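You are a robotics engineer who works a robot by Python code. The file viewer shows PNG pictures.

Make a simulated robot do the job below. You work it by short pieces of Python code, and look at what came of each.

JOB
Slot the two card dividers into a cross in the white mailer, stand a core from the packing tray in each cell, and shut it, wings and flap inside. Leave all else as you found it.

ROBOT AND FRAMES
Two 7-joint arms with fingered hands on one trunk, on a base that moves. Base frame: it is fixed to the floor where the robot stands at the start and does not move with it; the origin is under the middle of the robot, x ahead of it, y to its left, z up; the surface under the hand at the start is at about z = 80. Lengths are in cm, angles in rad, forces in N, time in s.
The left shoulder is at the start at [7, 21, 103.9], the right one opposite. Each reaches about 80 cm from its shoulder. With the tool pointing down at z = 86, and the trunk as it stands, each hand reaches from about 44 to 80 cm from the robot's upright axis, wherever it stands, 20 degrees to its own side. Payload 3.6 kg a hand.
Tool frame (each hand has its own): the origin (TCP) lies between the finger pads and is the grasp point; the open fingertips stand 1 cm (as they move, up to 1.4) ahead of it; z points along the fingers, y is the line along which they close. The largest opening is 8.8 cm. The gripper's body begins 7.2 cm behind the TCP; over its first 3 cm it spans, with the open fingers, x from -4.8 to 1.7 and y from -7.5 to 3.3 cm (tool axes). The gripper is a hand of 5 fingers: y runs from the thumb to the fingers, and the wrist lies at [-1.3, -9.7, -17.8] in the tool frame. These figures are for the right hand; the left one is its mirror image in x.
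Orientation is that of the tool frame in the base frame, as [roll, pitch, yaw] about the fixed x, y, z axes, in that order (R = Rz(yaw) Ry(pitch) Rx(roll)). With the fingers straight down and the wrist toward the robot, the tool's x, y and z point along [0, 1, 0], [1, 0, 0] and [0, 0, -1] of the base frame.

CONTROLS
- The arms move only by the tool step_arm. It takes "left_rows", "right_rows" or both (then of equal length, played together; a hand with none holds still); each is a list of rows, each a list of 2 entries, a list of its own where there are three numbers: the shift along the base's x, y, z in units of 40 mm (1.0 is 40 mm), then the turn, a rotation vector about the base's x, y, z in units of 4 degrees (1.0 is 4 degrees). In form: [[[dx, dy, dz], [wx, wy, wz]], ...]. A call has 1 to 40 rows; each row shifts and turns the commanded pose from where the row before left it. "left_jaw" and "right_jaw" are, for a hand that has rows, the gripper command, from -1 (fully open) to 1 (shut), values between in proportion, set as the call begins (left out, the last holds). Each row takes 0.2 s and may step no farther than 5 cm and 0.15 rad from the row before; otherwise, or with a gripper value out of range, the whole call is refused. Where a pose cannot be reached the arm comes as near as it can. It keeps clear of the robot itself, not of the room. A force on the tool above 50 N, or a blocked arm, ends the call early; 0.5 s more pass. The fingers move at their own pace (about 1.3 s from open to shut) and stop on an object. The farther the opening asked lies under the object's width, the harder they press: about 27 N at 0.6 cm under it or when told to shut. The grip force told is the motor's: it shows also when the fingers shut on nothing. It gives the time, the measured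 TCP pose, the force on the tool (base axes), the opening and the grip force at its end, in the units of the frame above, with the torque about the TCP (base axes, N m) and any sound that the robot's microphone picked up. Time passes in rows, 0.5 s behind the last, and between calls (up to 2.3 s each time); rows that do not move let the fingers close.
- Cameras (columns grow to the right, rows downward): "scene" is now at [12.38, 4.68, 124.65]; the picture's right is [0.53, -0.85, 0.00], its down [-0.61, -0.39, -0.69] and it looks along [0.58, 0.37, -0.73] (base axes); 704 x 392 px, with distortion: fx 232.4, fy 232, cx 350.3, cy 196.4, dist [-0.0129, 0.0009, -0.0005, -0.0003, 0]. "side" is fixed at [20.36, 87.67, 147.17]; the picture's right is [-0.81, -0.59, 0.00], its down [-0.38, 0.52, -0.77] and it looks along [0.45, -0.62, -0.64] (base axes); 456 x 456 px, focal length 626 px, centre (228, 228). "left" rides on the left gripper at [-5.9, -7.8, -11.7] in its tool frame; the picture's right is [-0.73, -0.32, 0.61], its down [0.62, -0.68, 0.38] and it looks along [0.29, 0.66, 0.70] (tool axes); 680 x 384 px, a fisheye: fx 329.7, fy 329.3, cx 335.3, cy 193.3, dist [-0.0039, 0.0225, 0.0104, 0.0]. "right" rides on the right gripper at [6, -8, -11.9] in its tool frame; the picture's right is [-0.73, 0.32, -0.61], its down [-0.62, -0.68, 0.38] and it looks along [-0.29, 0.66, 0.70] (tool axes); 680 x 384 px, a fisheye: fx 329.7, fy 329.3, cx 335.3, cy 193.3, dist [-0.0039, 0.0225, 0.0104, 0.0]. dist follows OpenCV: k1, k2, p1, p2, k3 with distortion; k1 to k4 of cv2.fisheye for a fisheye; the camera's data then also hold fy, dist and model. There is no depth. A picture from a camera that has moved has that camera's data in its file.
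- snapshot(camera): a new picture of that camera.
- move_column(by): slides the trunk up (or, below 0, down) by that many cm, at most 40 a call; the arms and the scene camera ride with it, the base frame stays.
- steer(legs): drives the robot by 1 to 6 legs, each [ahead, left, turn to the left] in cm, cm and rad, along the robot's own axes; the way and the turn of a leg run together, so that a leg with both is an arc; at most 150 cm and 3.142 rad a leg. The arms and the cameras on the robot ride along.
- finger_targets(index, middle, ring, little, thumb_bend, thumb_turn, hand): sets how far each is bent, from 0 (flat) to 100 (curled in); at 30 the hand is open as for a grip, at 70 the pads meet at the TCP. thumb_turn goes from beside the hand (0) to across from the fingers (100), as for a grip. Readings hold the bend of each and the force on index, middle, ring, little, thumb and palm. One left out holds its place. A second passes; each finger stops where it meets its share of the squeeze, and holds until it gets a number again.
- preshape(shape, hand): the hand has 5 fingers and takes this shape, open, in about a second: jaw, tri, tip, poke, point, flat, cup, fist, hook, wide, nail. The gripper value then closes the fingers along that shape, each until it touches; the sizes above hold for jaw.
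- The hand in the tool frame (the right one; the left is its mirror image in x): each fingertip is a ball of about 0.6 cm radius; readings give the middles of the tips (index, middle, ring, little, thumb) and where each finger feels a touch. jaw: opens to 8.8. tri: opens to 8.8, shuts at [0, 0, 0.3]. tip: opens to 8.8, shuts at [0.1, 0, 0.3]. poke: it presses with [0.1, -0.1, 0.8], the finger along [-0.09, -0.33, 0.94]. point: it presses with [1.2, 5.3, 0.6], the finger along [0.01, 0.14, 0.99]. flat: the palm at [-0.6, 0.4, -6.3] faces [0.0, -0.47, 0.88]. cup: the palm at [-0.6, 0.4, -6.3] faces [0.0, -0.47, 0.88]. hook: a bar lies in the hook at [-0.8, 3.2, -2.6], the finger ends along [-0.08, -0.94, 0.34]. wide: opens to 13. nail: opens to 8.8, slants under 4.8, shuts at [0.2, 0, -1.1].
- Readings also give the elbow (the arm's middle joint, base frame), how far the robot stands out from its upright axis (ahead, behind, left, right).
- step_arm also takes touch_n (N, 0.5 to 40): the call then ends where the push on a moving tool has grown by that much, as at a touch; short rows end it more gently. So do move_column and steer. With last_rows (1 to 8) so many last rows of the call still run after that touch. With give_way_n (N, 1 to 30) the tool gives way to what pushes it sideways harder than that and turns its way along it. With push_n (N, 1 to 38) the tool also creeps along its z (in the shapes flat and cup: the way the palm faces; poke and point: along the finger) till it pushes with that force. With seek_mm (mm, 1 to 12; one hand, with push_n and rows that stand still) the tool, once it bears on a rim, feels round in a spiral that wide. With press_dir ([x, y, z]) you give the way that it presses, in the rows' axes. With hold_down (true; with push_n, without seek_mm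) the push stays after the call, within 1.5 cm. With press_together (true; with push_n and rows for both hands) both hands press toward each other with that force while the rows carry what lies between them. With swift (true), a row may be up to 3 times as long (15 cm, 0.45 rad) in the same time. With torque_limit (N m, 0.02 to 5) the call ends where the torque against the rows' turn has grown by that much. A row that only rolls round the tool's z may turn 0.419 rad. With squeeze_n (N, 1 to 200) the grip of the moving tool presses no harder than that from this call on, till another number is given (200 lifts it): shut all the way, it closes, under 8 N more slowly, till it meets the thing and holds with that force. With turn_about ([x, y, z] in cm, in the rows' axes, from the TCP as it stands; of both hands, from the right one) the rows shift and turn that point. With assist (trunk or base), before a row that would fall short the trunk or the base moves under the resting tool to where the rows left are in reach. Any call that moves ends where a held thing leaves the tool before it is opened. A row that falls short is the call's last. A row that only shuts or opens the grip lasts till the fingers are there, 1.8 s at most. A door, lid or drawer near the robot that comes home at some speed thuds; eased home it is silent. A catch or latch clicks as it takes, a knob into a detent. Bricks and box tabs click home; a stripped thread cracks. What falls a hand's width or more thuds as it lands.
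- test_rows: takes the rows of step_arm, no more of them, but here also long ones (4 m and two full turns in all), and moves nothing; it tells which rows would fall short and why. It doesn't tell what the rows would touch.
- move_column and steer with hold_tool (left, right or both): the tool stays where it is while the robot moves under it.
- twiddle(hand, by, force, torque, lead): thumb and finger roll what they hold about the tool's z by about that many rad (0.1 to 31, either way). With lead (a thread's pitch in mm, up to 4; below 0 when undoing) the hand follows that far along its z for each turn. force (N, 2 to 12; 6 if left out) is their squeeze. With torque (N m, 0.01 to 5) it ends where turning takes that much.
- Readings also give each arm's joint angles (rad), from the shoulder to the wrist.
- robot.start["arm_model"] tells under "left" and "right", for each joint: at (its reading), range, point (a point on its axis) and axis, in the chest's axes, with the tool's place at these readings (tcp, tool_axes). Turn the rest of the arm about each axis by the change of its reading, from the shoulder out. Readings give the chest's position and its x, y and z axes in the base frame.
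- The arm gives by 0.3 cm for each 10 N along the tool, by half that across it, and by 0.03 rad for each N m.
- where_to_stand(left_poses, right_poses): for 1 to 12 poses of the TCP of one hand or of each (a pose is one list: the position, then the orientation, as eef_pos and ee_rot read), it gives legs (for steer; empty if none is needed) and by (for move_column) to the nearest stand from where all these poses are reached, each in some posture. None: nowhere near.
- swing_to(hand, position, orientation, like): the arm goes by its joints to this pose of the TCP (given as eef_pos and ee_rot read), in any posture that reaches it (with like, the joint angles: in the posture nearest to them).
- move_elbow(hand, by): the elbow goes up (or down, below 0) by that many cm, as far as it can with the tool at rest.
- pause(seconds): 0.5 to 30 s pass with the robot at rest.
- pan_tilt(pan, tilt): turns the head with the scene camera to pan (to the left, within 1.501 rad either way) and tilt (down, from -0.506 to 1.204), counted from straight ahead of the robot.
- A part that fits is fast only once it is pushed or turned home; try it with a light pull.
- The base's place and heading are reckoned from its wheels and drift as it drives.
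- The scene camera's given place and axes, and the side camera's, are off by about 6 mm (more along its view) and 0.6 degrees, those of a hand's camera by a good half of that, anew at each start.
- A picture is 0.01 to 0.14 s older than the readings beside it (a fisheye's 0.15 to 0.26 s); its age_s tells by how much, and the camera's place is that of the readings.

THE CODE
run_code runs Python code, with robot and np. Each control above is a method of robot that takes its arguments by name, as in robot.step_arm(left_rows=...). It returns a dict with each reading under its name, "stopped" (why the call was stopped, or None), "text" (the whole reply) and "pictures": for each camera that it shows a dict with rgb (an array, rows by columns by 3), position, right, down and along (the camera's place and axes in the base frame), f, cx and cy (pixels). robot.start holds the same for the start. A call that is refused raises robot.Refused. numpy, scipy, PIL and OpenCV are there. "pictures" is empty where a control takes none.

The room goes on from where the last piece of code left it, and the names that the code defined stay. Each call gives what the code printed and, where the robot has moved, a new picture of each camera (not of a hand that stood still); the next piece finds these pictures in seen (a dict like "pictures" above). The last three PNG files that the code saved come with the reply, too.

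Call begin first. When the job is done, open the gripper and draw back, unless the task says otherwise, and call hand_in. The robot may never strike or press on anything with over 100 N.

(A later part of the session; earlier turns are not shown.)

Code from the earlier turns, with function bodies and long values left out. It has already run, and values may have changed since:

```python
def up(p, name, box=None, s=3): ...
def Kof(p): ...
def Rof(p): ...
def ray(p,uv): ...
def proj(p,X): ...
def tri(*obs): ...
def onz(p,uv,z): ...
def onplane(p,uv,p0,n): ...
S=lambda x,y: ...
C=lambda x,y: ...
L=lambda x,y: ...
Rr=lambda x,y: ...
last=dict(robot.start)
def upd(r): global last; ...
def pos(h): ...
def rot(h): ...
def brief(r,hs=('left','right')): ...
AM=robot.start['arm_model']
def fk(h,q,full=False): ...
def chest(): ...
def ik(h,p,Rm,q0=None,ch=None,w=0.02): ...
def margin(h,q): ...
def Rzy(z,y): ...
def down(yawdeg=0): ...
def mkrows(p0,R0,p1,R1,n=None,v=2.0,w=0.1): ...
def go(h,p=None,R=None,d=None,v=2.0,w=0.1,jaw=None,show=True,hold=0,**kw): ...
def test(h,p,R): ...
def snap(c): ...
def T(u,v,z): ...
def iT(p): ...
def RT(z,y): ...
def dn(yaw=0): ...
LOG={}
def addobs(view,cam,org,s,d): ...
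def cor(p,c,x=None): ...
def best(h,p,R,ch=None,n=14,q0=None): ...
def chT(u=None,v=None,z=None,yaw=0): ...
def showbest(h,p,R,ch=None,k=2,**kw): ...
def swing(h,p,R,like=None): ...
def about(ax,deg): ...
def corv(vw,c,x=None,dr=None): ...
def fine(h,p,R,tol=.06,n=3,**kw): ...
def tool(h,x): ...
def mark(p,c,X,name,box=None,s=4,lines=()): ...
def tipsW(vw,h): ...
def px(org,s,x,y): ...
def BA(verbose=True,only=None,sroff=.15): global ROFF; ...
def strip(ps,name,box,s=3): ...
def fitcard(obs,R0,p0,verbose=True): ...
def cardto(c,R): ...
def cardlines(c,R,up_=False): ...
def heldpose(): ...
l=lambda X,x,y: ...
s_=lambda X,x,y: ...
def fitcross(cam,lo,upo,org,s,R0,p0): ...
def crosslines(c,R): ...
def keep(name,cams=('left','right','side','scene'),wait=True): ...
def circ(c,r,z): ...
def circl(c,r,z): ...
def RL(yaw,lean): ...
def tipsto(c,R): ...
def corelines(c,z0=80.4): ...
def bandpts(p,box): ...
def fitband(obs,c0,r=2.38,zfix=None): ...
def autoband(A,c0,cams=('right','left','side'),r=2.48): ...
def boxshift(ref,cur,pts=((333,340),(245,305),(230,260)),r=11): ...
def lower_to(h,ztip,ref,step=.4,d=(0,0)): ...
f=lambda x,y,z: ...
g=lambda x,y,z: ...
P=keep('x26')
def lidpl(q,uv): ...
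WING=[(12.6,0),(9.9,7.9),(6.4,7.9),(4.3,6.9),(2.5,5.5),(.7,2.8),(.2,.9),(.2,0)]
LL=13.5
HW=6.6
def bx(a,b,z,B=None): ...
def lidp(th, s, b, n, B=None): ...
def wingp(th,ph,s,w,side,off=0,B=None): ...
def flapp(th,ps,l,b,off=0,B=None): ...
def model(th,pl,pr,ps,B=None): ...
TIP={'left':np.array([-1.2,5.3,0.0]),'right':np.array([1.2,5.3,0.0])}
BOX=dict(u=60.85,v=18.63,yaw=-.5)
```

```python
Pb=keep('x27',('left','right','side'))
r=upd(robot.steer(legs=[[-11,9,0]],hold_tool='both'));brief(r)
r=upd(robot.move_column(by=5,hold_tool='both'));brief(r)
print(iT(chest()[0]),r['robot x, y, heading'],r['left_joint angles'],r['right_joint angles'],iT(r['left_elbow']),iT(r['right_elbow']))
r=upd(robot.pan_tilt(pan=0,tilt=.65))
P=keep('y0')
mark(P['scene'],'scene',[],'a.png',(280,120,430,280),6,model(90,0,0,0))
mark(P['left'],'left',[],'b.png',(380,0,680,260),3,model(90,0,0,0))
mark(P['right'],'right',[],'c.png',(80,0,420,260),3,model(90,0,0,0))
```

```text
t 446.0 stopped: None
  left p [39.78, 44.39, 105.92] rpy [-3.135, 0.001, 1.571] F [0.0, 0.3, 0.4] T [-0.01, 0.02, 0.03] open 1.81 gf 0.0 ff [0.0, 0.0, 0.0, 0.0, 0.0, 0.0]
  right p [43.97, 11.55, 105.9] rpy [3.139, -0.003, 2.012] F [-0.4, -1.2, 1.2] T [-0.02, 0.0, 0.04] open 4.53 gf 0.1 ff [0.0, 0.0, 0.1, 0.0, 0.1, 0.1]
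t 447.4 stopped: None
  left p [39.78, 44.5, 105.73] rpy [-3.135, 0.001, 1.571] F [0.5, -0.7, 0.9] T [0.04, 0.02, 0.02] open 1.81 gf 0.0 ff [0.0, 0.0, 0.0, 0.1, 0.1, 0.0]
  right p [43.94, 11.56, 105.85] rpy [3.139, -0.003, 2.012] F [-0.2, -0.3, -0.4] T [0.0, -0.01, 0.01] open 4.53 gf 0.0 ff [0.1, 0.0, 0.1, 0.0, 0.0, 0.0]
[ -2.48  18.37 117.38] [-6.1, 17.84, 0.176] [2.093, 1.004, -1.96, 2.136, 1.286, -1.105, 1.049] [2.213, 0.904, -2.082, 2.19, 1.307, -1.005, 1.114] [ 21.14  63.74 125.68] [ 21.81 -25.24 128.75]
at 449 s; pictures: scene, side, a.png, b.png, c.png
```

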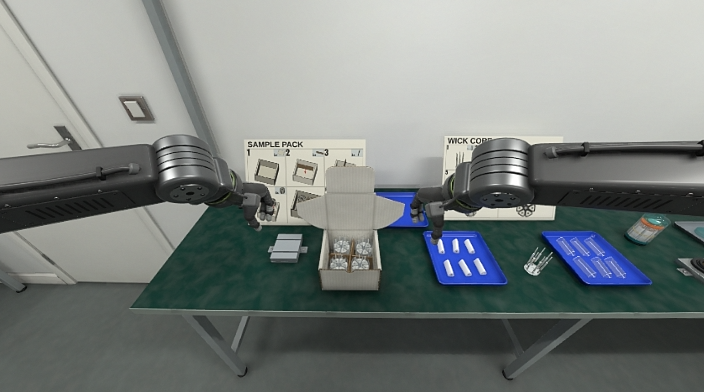

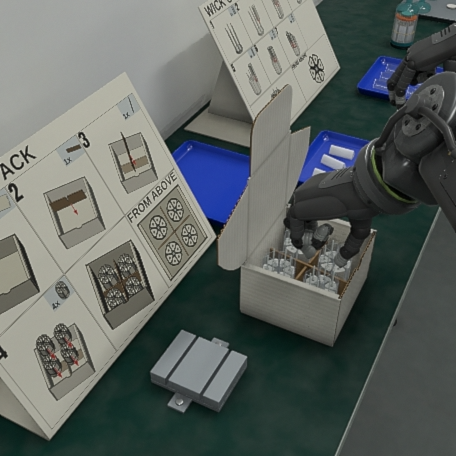

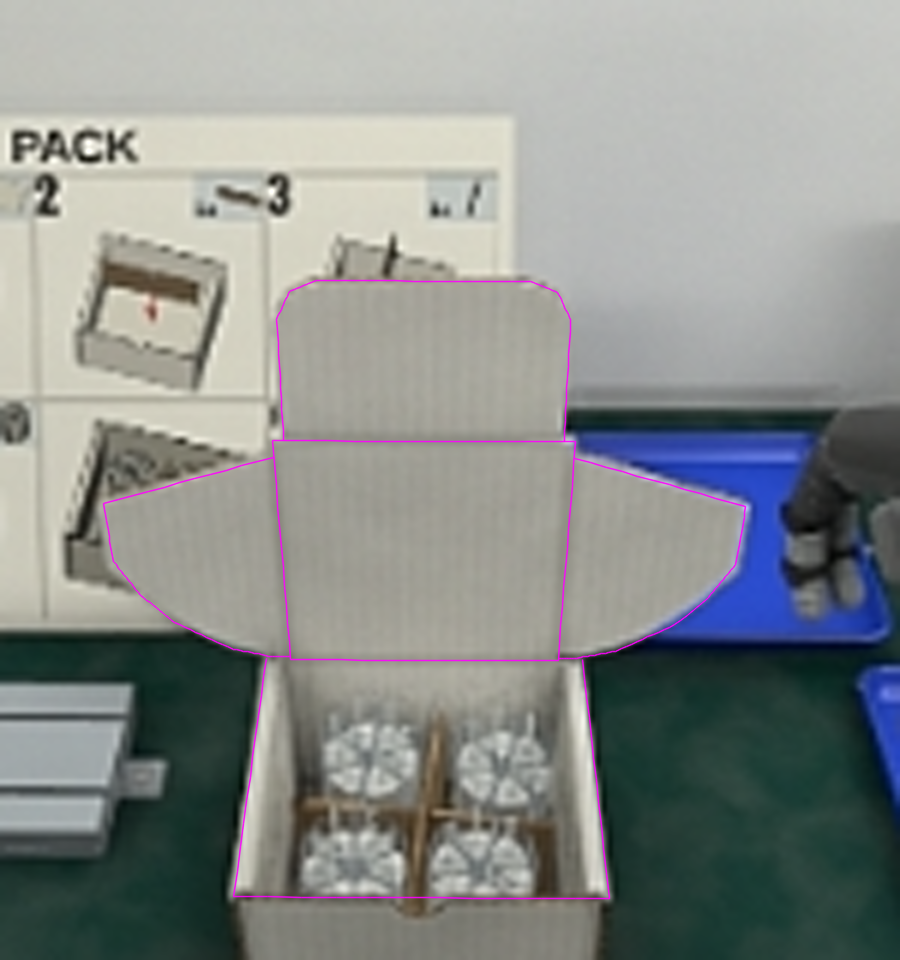

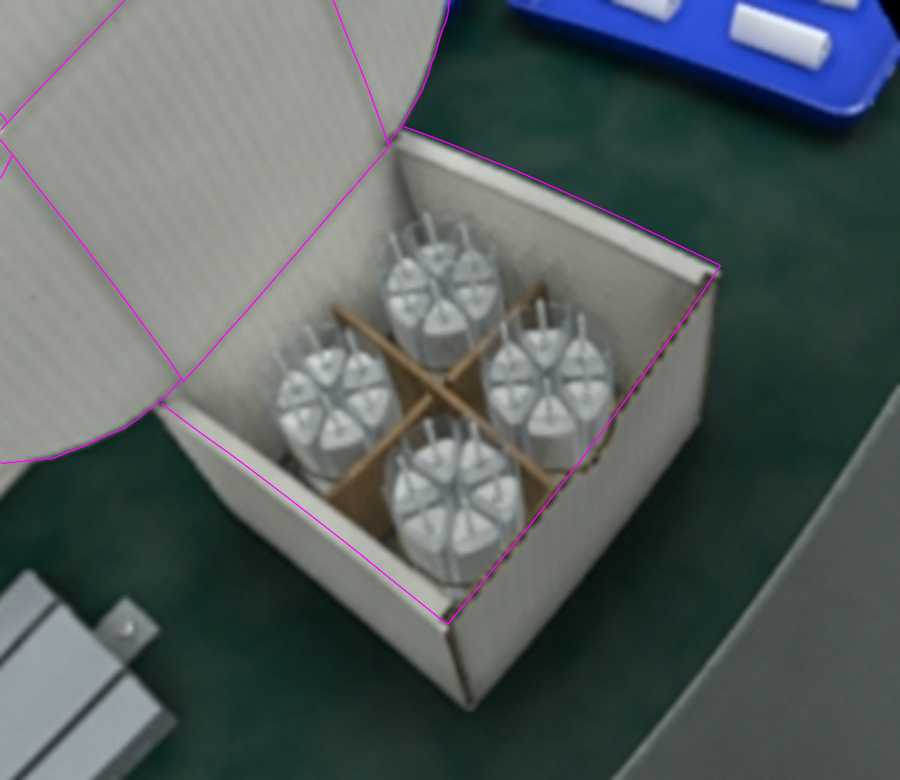

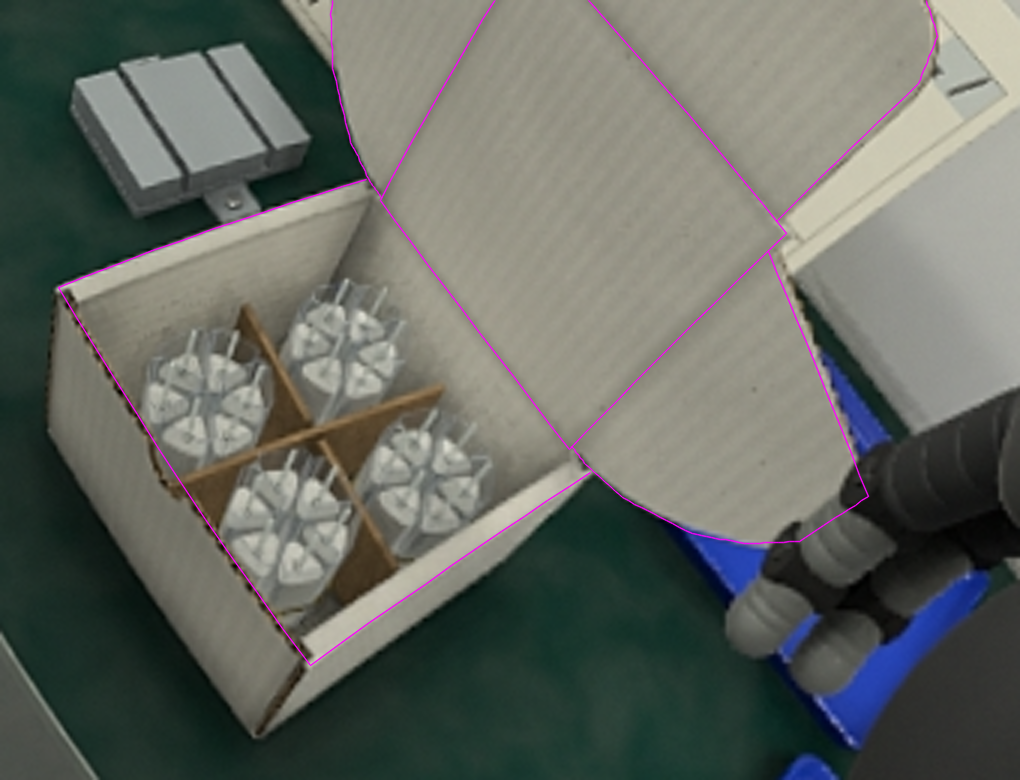

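```python
r=upd(robot.preshape(shape='point',hand='right'));print(r['right_fingertips'],r['right_bend'])
Rw={'left':RT((0,-.8,-.6),(1,0,0)),'right':RT((0,.8,-.6),(1,0,0))}
print(test('right',T(52,-6,102),Rw['right'])['text'])
r=go('right',T(52,-6,102),Rw['right'],v=2,w=.1)
print(r['right_joint angles'],iT(r['right_elbow']),r['right_fingertips'])
P=keep('y1')
up(P['right'],'a.png',None,2)
up(P['scene'],'b.png',(280,120,520,300),4)
```

```text
[[1.1, 5.4, -0.11], [-0.9, -0.73, -4.35], [-2.1, -0.92, -4.94], [-3.07, -0.85, -4.98], [1.63, 2.78, -2.26]] [28.0, 96.0, 97.0, 95.0, 100.0, 57.0]
every row is in reach
right fingertips at the last pose, as now bent (base frame): [[57.6, 4.8, 103.0], [52.4, -0.8, 103.9], [52.4, -2.0, 103.3], [52.5, -2.7, 102.5], [55.3, 2.9, 104.7]]
every row is in reach
right fingertips at the last pose, as now bent (base frame): [[57.6, 4.8, 103.0], [52.4, -0.8, 103.9], [52.4, -2.0, 103.3], [52.5, -2.7, 102.5], [55.3, 2.9, 104.7]]
t 453.8 stopped: None
  right p [52.38, 3.3, 102.05] rpy [-3.134, -0.924, 1.739] F [-0.1, 0.3, 0.4] T [0.02, 0.02, 0.02] open 8.05 gf 0.0 ff [0.0, 0.1, 0.1, 0.0, 0.0, 0.0]
  + right joints allow a turn about the tool's z of [1.92, -1.396]
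[1.665, 1.286, -1.854, 1.766, 2.3, -0.442, 0.286] [ 15.44 -31.34 117.61] [[1.14, 5.33, -0.08], [-0.87, -0.57, -4.83], [-2.08, -0.75, -5.31], [-3.01, -0.93, -5.63], [1.57, 2.51, -2.29]]
at 454 s; pictures: scene, right, side, a.png, b.png
```

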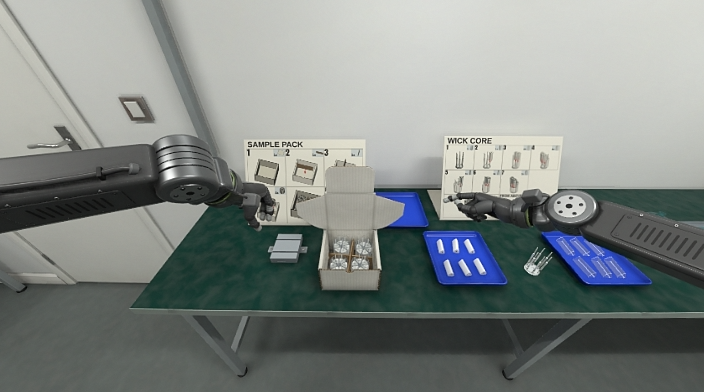

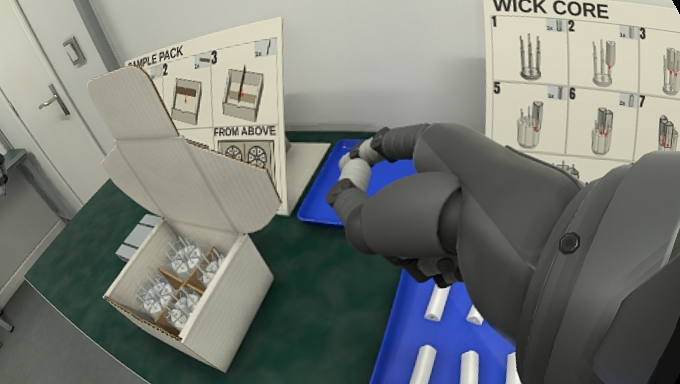

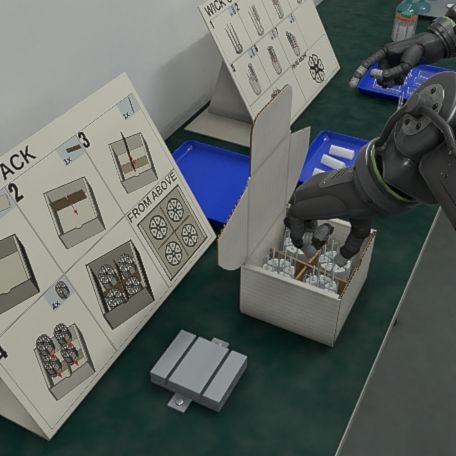

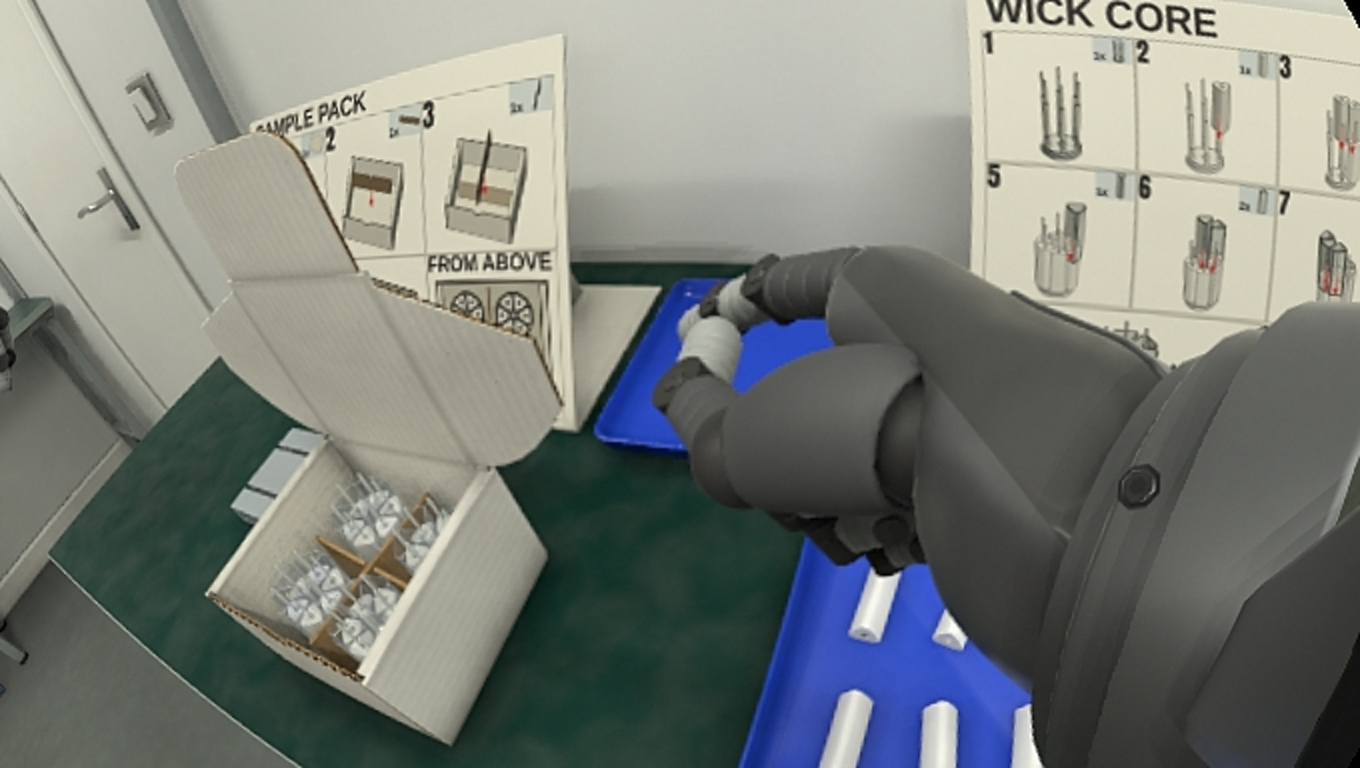

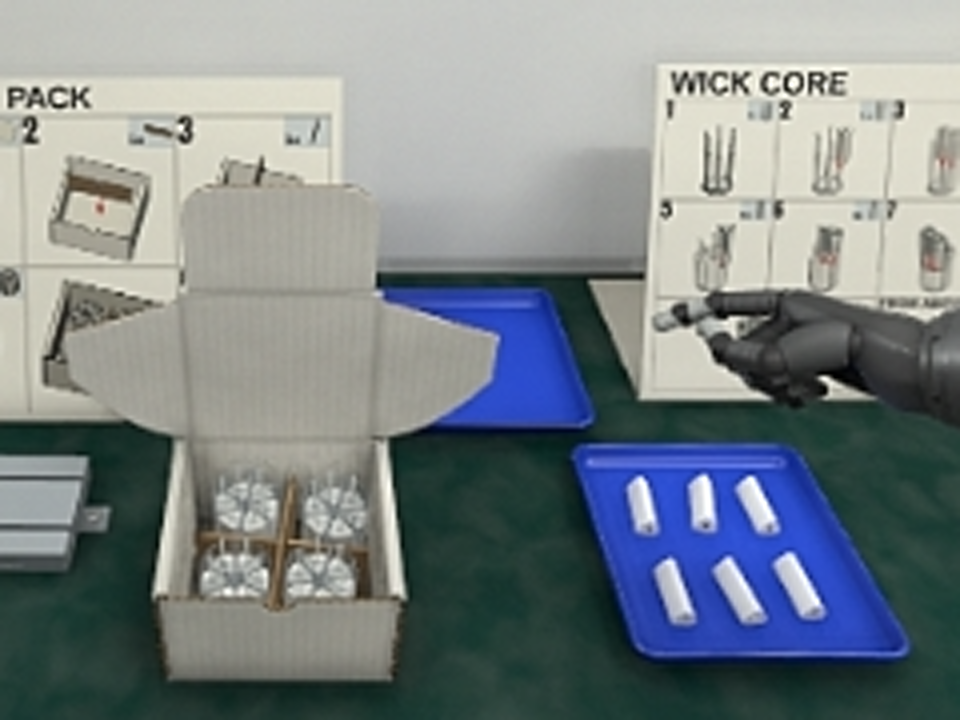

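```python
r=upd(robot.finger_targets(hand='right',index=38,thumb_bend=10,thumb_turn=40));upd(robot.pause(seconds=1));print(last['right_fingertips'],last['right_bend'])
P=keep('y2')
up(P['right'],'a.png',None,2)
up(P['scene'],'b.png',(280,120,520,300),4)
```

```text
[[0.53, 4.21, 0.3], [-0.87, -0.57, -4.83], [-2.08, -0.75, -5.31], [-3.01, -0.93, -5.63], [2.67, -2.89, 0.16]] [38.0, 100.0, 100.0, 100.0, 62.0, 79.0]
at 457 s; pictures: scene, right, side, a.png, b.png
```

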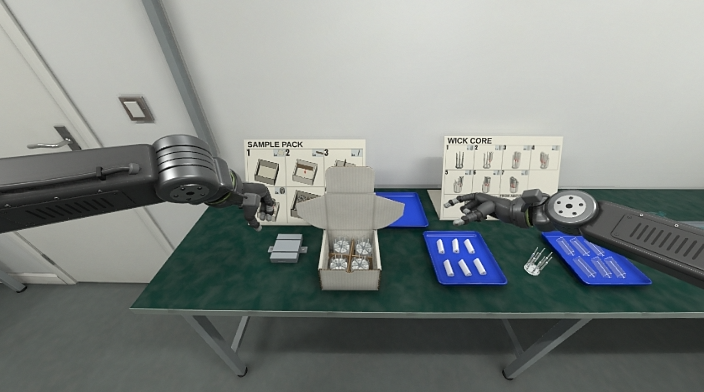

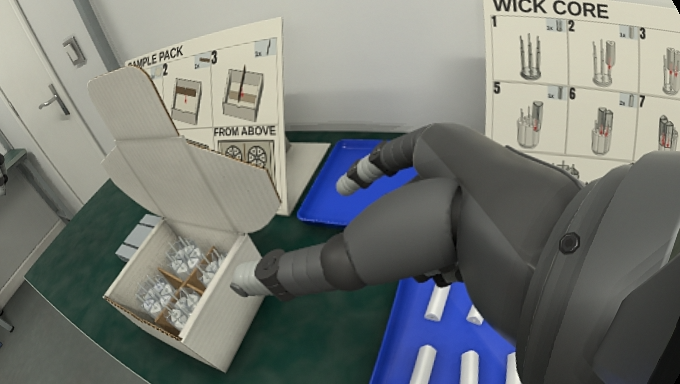

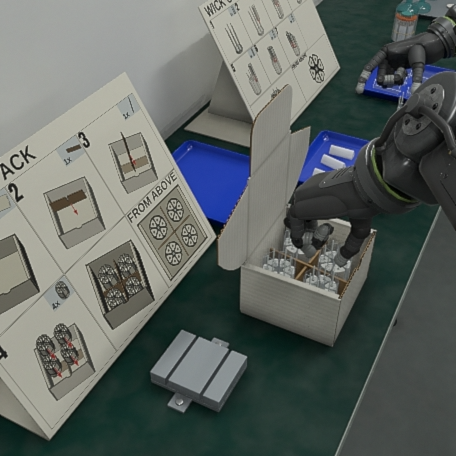

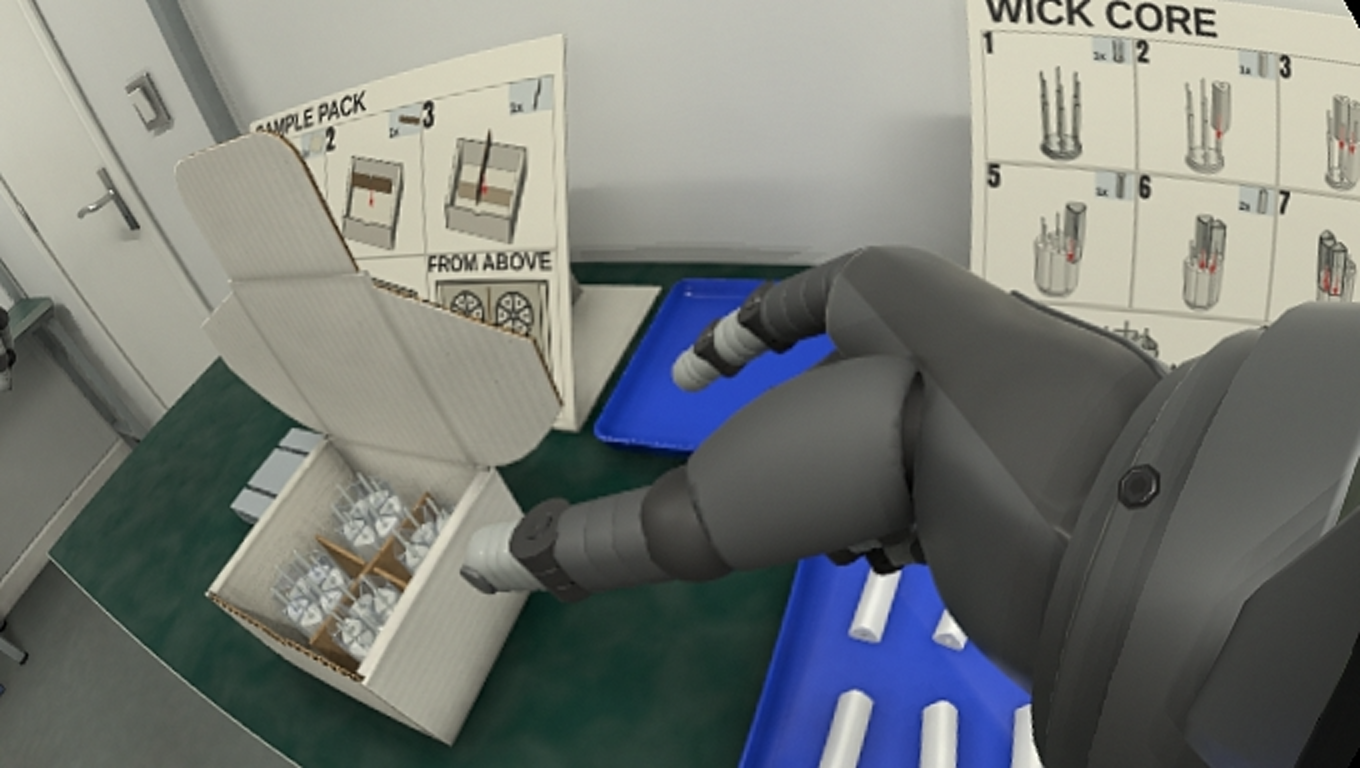

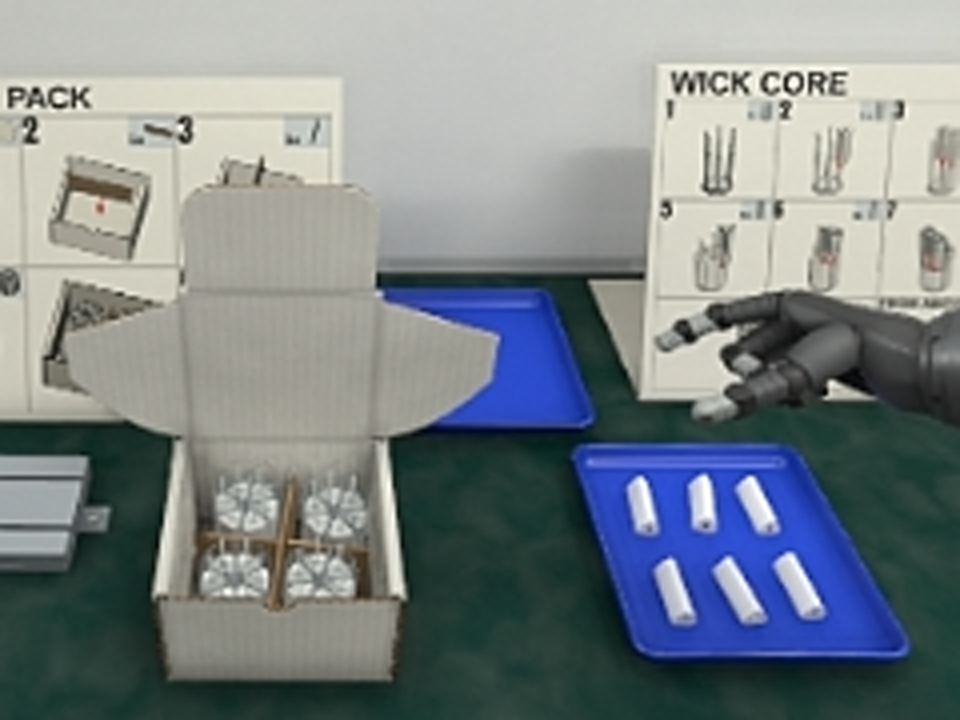

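```python
for i in range(3):
    r=upd(robot.finger_targets(hand='right',thumb_bend=10,thumb_turn=40));print(last['right_fingertips'][4],last['right_bend'])
P=keep('y2')
up(P['right'],'a.png',None,2)
up(P['scene'],'b.png',(280,120,520,300),4)
```

```text
[4.07, -6.04, -1.15] [38.0, 100.0, 100.0, 100.0, 18.0, 67.0]
[5.53, -6.01, -2.08] [38.0, 100.0, 100.0, 100.0, 13.0, 54.0]
[6.2, -5.93, -2.6] [38.0, 100.0, 100.0, 100.0, 11.0, 48.0]
at 462 s; pictures: scene, right, side, a.png, b.png
```

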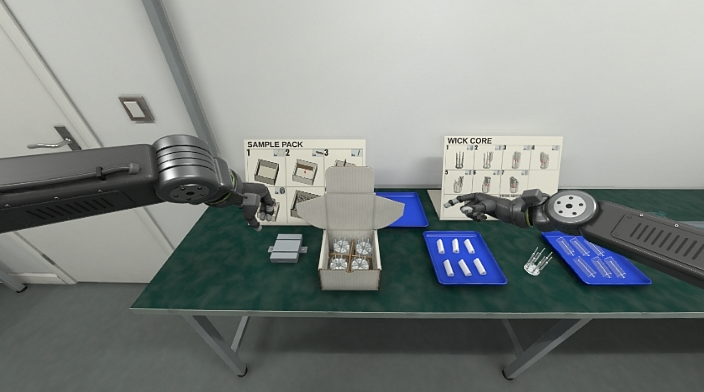

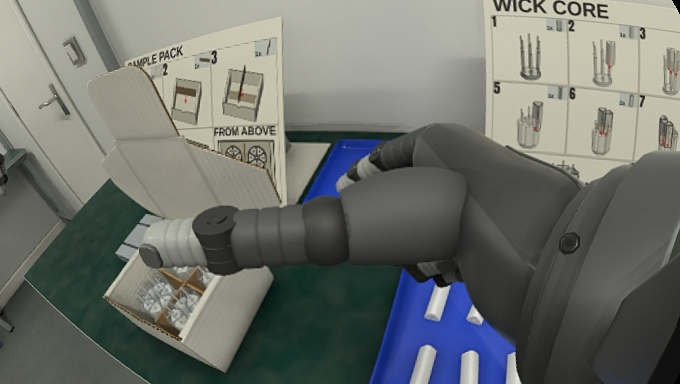

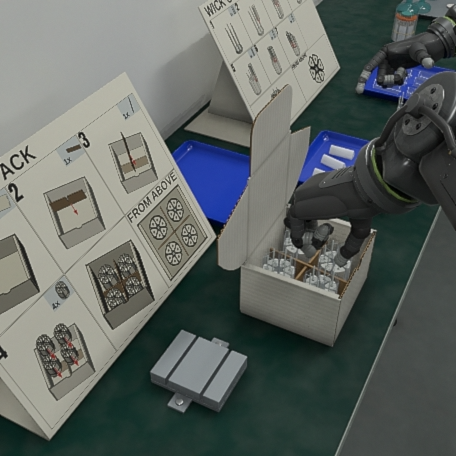

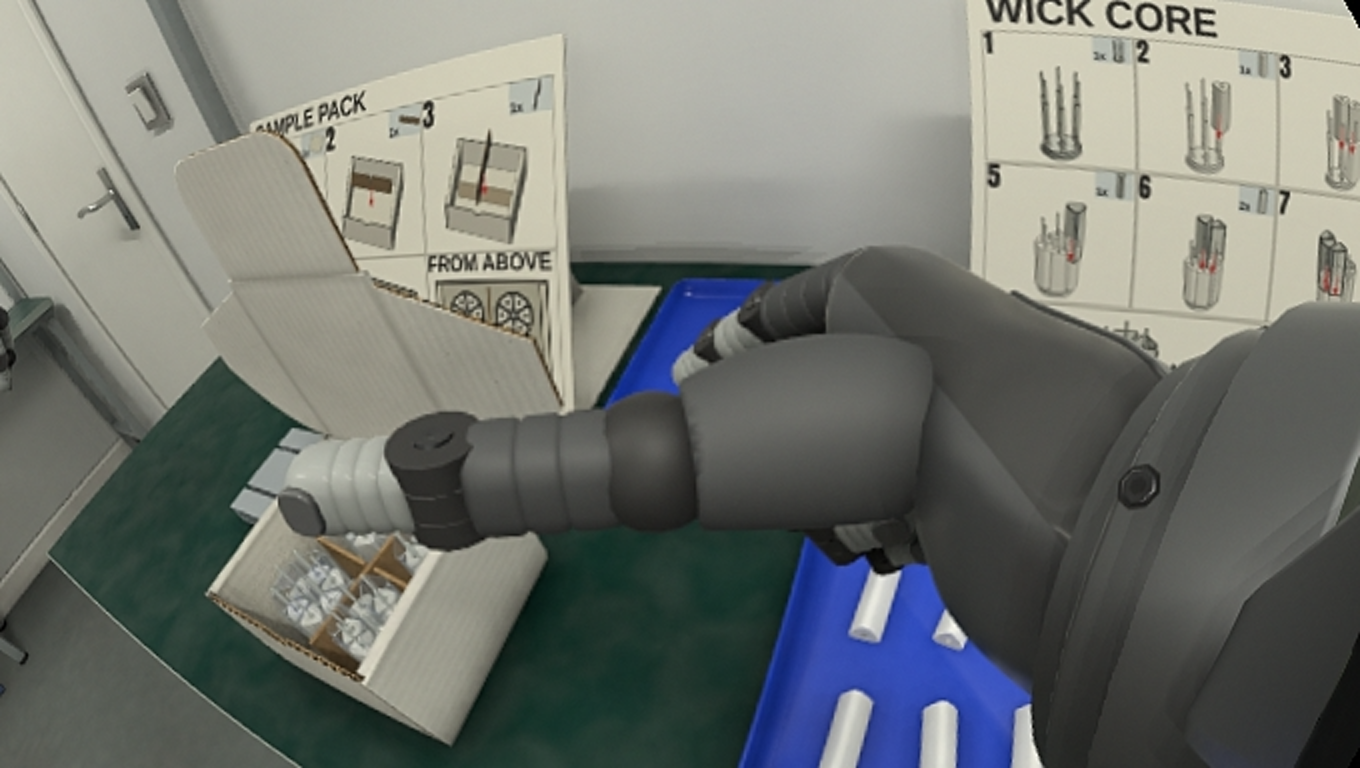

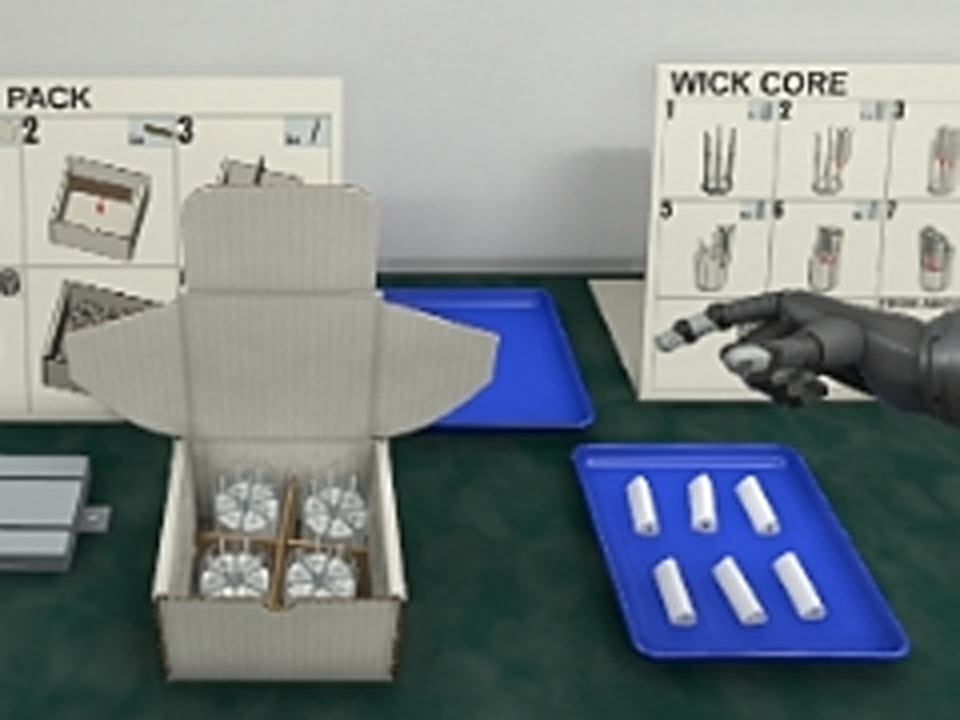

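```python
for i in range(3):
    r=upd(robot.finger_targets(hand='right',thumb_bend=12,thumb_turn=100));print(last['right_fingertips'][4],last['right_bend'])
def itip(h,i=0): return tool(h,last[h+'_fingertips'][i])
def tipgo(h,X,R=None,i=0,**kw):
    R=rot(h) if R is None else R
    return go(h,np.array(X)-R.apply(last[h+'_fingertips'][i]),R,**kw)
X=wingp(90,0,7.0,6.0,-1,2.2)
tipgo('right',X+T(0,-6,1),Rw['right'],v=1.5,show=False)
tipgo('right',X,Rw['right'],v=1)
print(iT(itip('right')),iT(itip('right',4)),iT(itip('right',1)))
P=keep('y3')
mark(P['right'],'right',[itip('right')],'a.png',None,2,model(90,0,0,0))
mark(P['side'],'side',[itip('right')],'b.png',(200,60,400,360),3)
```

```text
[4.63, -6.16, -1.64] [38.0, 100.0, 100.0, 100.0, 11.0, 62.0]
[1.9, -6.32, -0.65] [38.0, 100.0, 100.0, 100.0, 13.0, 84.0]
[0.08, -6.2, -0.35] [38.0, 100.0, 100.0, 100.0, 12.0, 96.0]
t 469.8 stopped: None
  right p [56.82, 15.61, 95.78] rpy [3.139, -0.925, 1.75] F [-0.8, 0.6, 0.5] T [0.01, -0.02, -0.03] open 8.86 gf 0.1 ff [0.1, 0.0, 0.0, 0.0, 0.0, 0.0]
  + right joints allow a turn about the tool's z of [0.349, -1.396]
[62.88  6.08 96.03] [52.47  5.26 96.04] [58.11  1.12 97.99]
at 470 s; pictures: scene, right, side, a.png, b.png
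```

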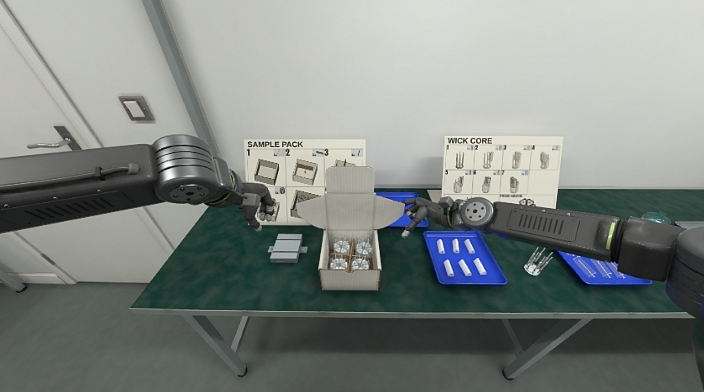

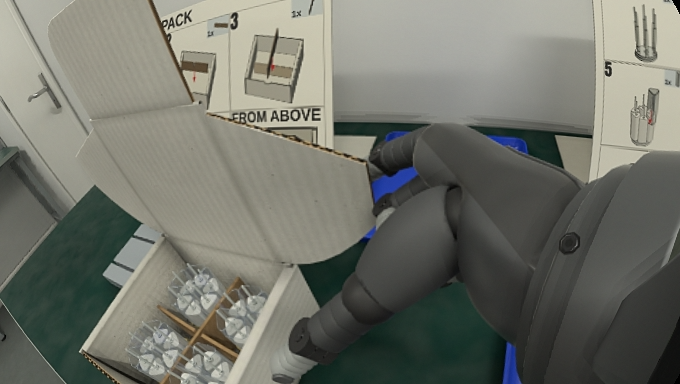

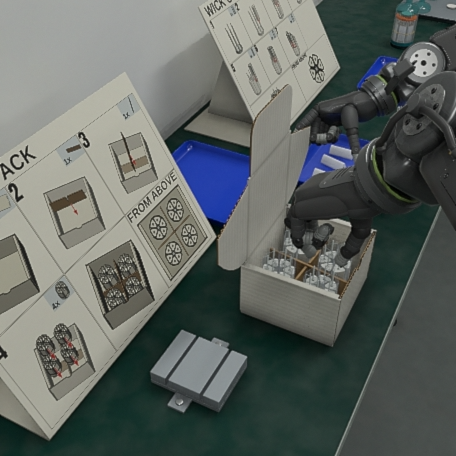

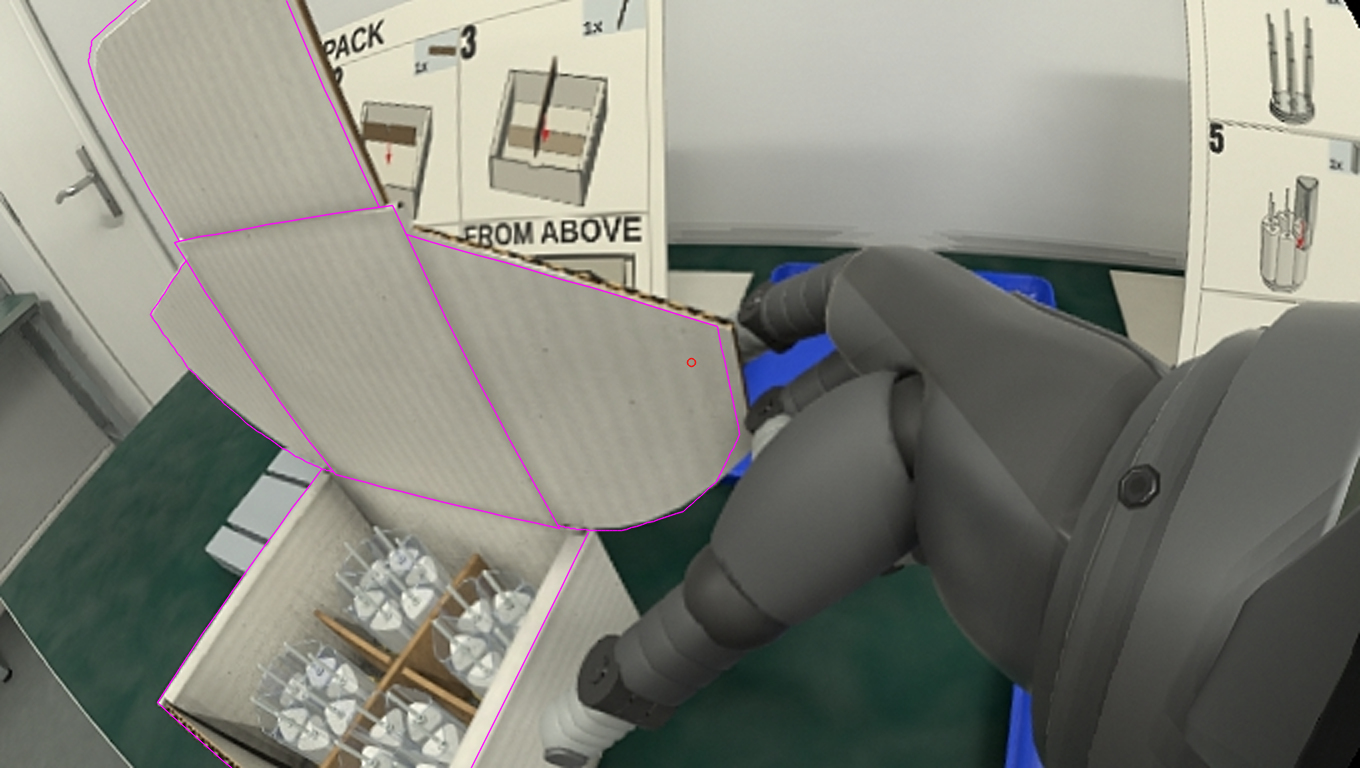

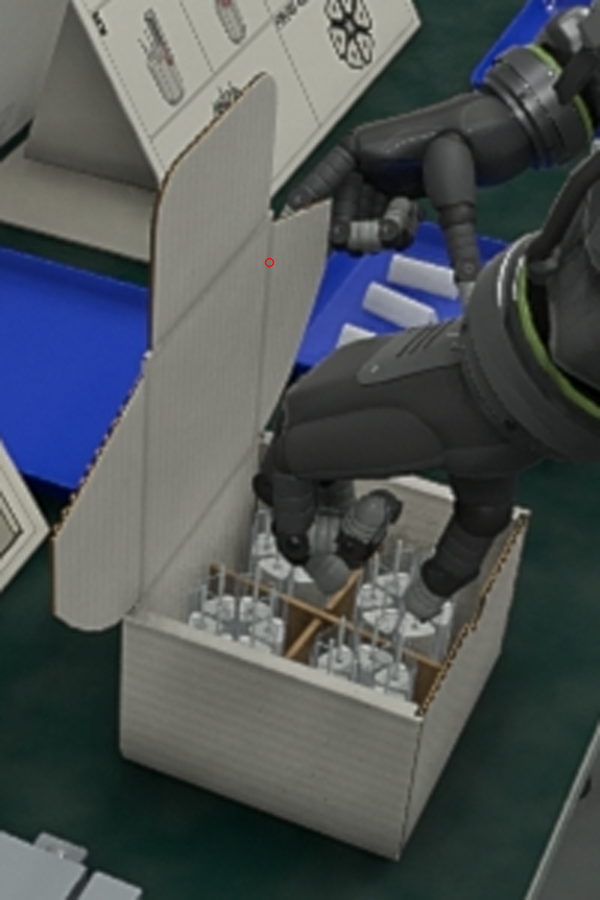

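```python
def path(hs,**kw):
    # hs: {hand: list of (p,R)} absolute TCP poses, one row each
    a={}
    for h,L in hs.items():
        p0,R0=pos(h),rot(h);rows=[]
        for p,R in L:
            rows.append([list((np.array(p)-p0)/4),list(np.degrees((R*R0.inv()).as_rotvec())/4)]);p0,R0=np.array(p),R
        a[h+'_rows']=rows
    return upd(robot.step_arm(**a,**kw))
def tp(h,X,R,i=0): return (np.array(X)-R.apply(last[h+'_fingertips'][i]),R)
h='right'
L=[tp(h,wingp(90,0,7,6,-1,o),Rw[h]) for o in (1.7,1.3,.9)]+[tp(h,wingp(90,a,7,6,-1,.9),Rw[h]) for a in np.arange(3,31,3)]
r=path({h:L+[L[-1]]*3},touch_n=5);brief(r,(h,))
Pa=keep('y4')
mark(Pa['right'],'right',[itip('right')],'a.png',(0,0,460,384),2,model(90,0,30,0))
L=[tp(h,wingp(90,a,7,6,-1,.9),Rw[h]) for a in np.arange(27,-1,-3)]+[tp(h,wingp(90,0,7,6,-1,2.2),Rw[h])]
r=path({h:L+[L[-1]]*3},touch_n=5);brief(r,(h,))
P=keep('y5')
mark(P['right'],'right',[itip('right')],'b.png',(0,0,460,384),2,model(90,0,0,0))
strip([LOG['y3']['pics']['side'],Pa['side'],P['side']],'c.png',(200,60,380,360),3)
```

```text
t 474.1 stopped: None
  right p [52.45, 15.08, 95.95] rpy [3.139, -0.925, 1.741] F [0.5, 0.6, 0.5] T [0.03, -0.01, -0.05] open 8.78 gf 1.3 ff [1.3, 0.5, 0.0, 0.0, 0.1, 0.1]
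  + left_mean force [0.11, 0.24, 0.0]
  + right_mean force [1.02, -0.19, 0.11]
  + right_touch [[0.52, 3.66, 0.5], [-0.55, 2.55, -2.54], None, None, None]
  + right joints allow a turn about the tool's z of [0.175, 0.0]
t 477.9 stopped: None
  right p [56.93, 15.81, 96.19] rpy [-3.137, -0.931, 1.743] F [-0.7, 0.1, 0.3] T [-0.03, -0.04, -0.04] open 8.81 gf 0.5 ff [0.1, 0.4, 0.1, 0.1, 0.0, 0.0]
  + left_mean force [-0.36, -0.09, 0.09]
  + right_mean force [-0.4, 0.19, 0.18]
  + right_touch [None, [-0.83, 2.42, -2.47], None, None, None]
  + right joints allow a turn about the tool's z of [1.92, -1.396]
at 478 s; pictures: scene, right, side, a.png, b.png, c.png
```

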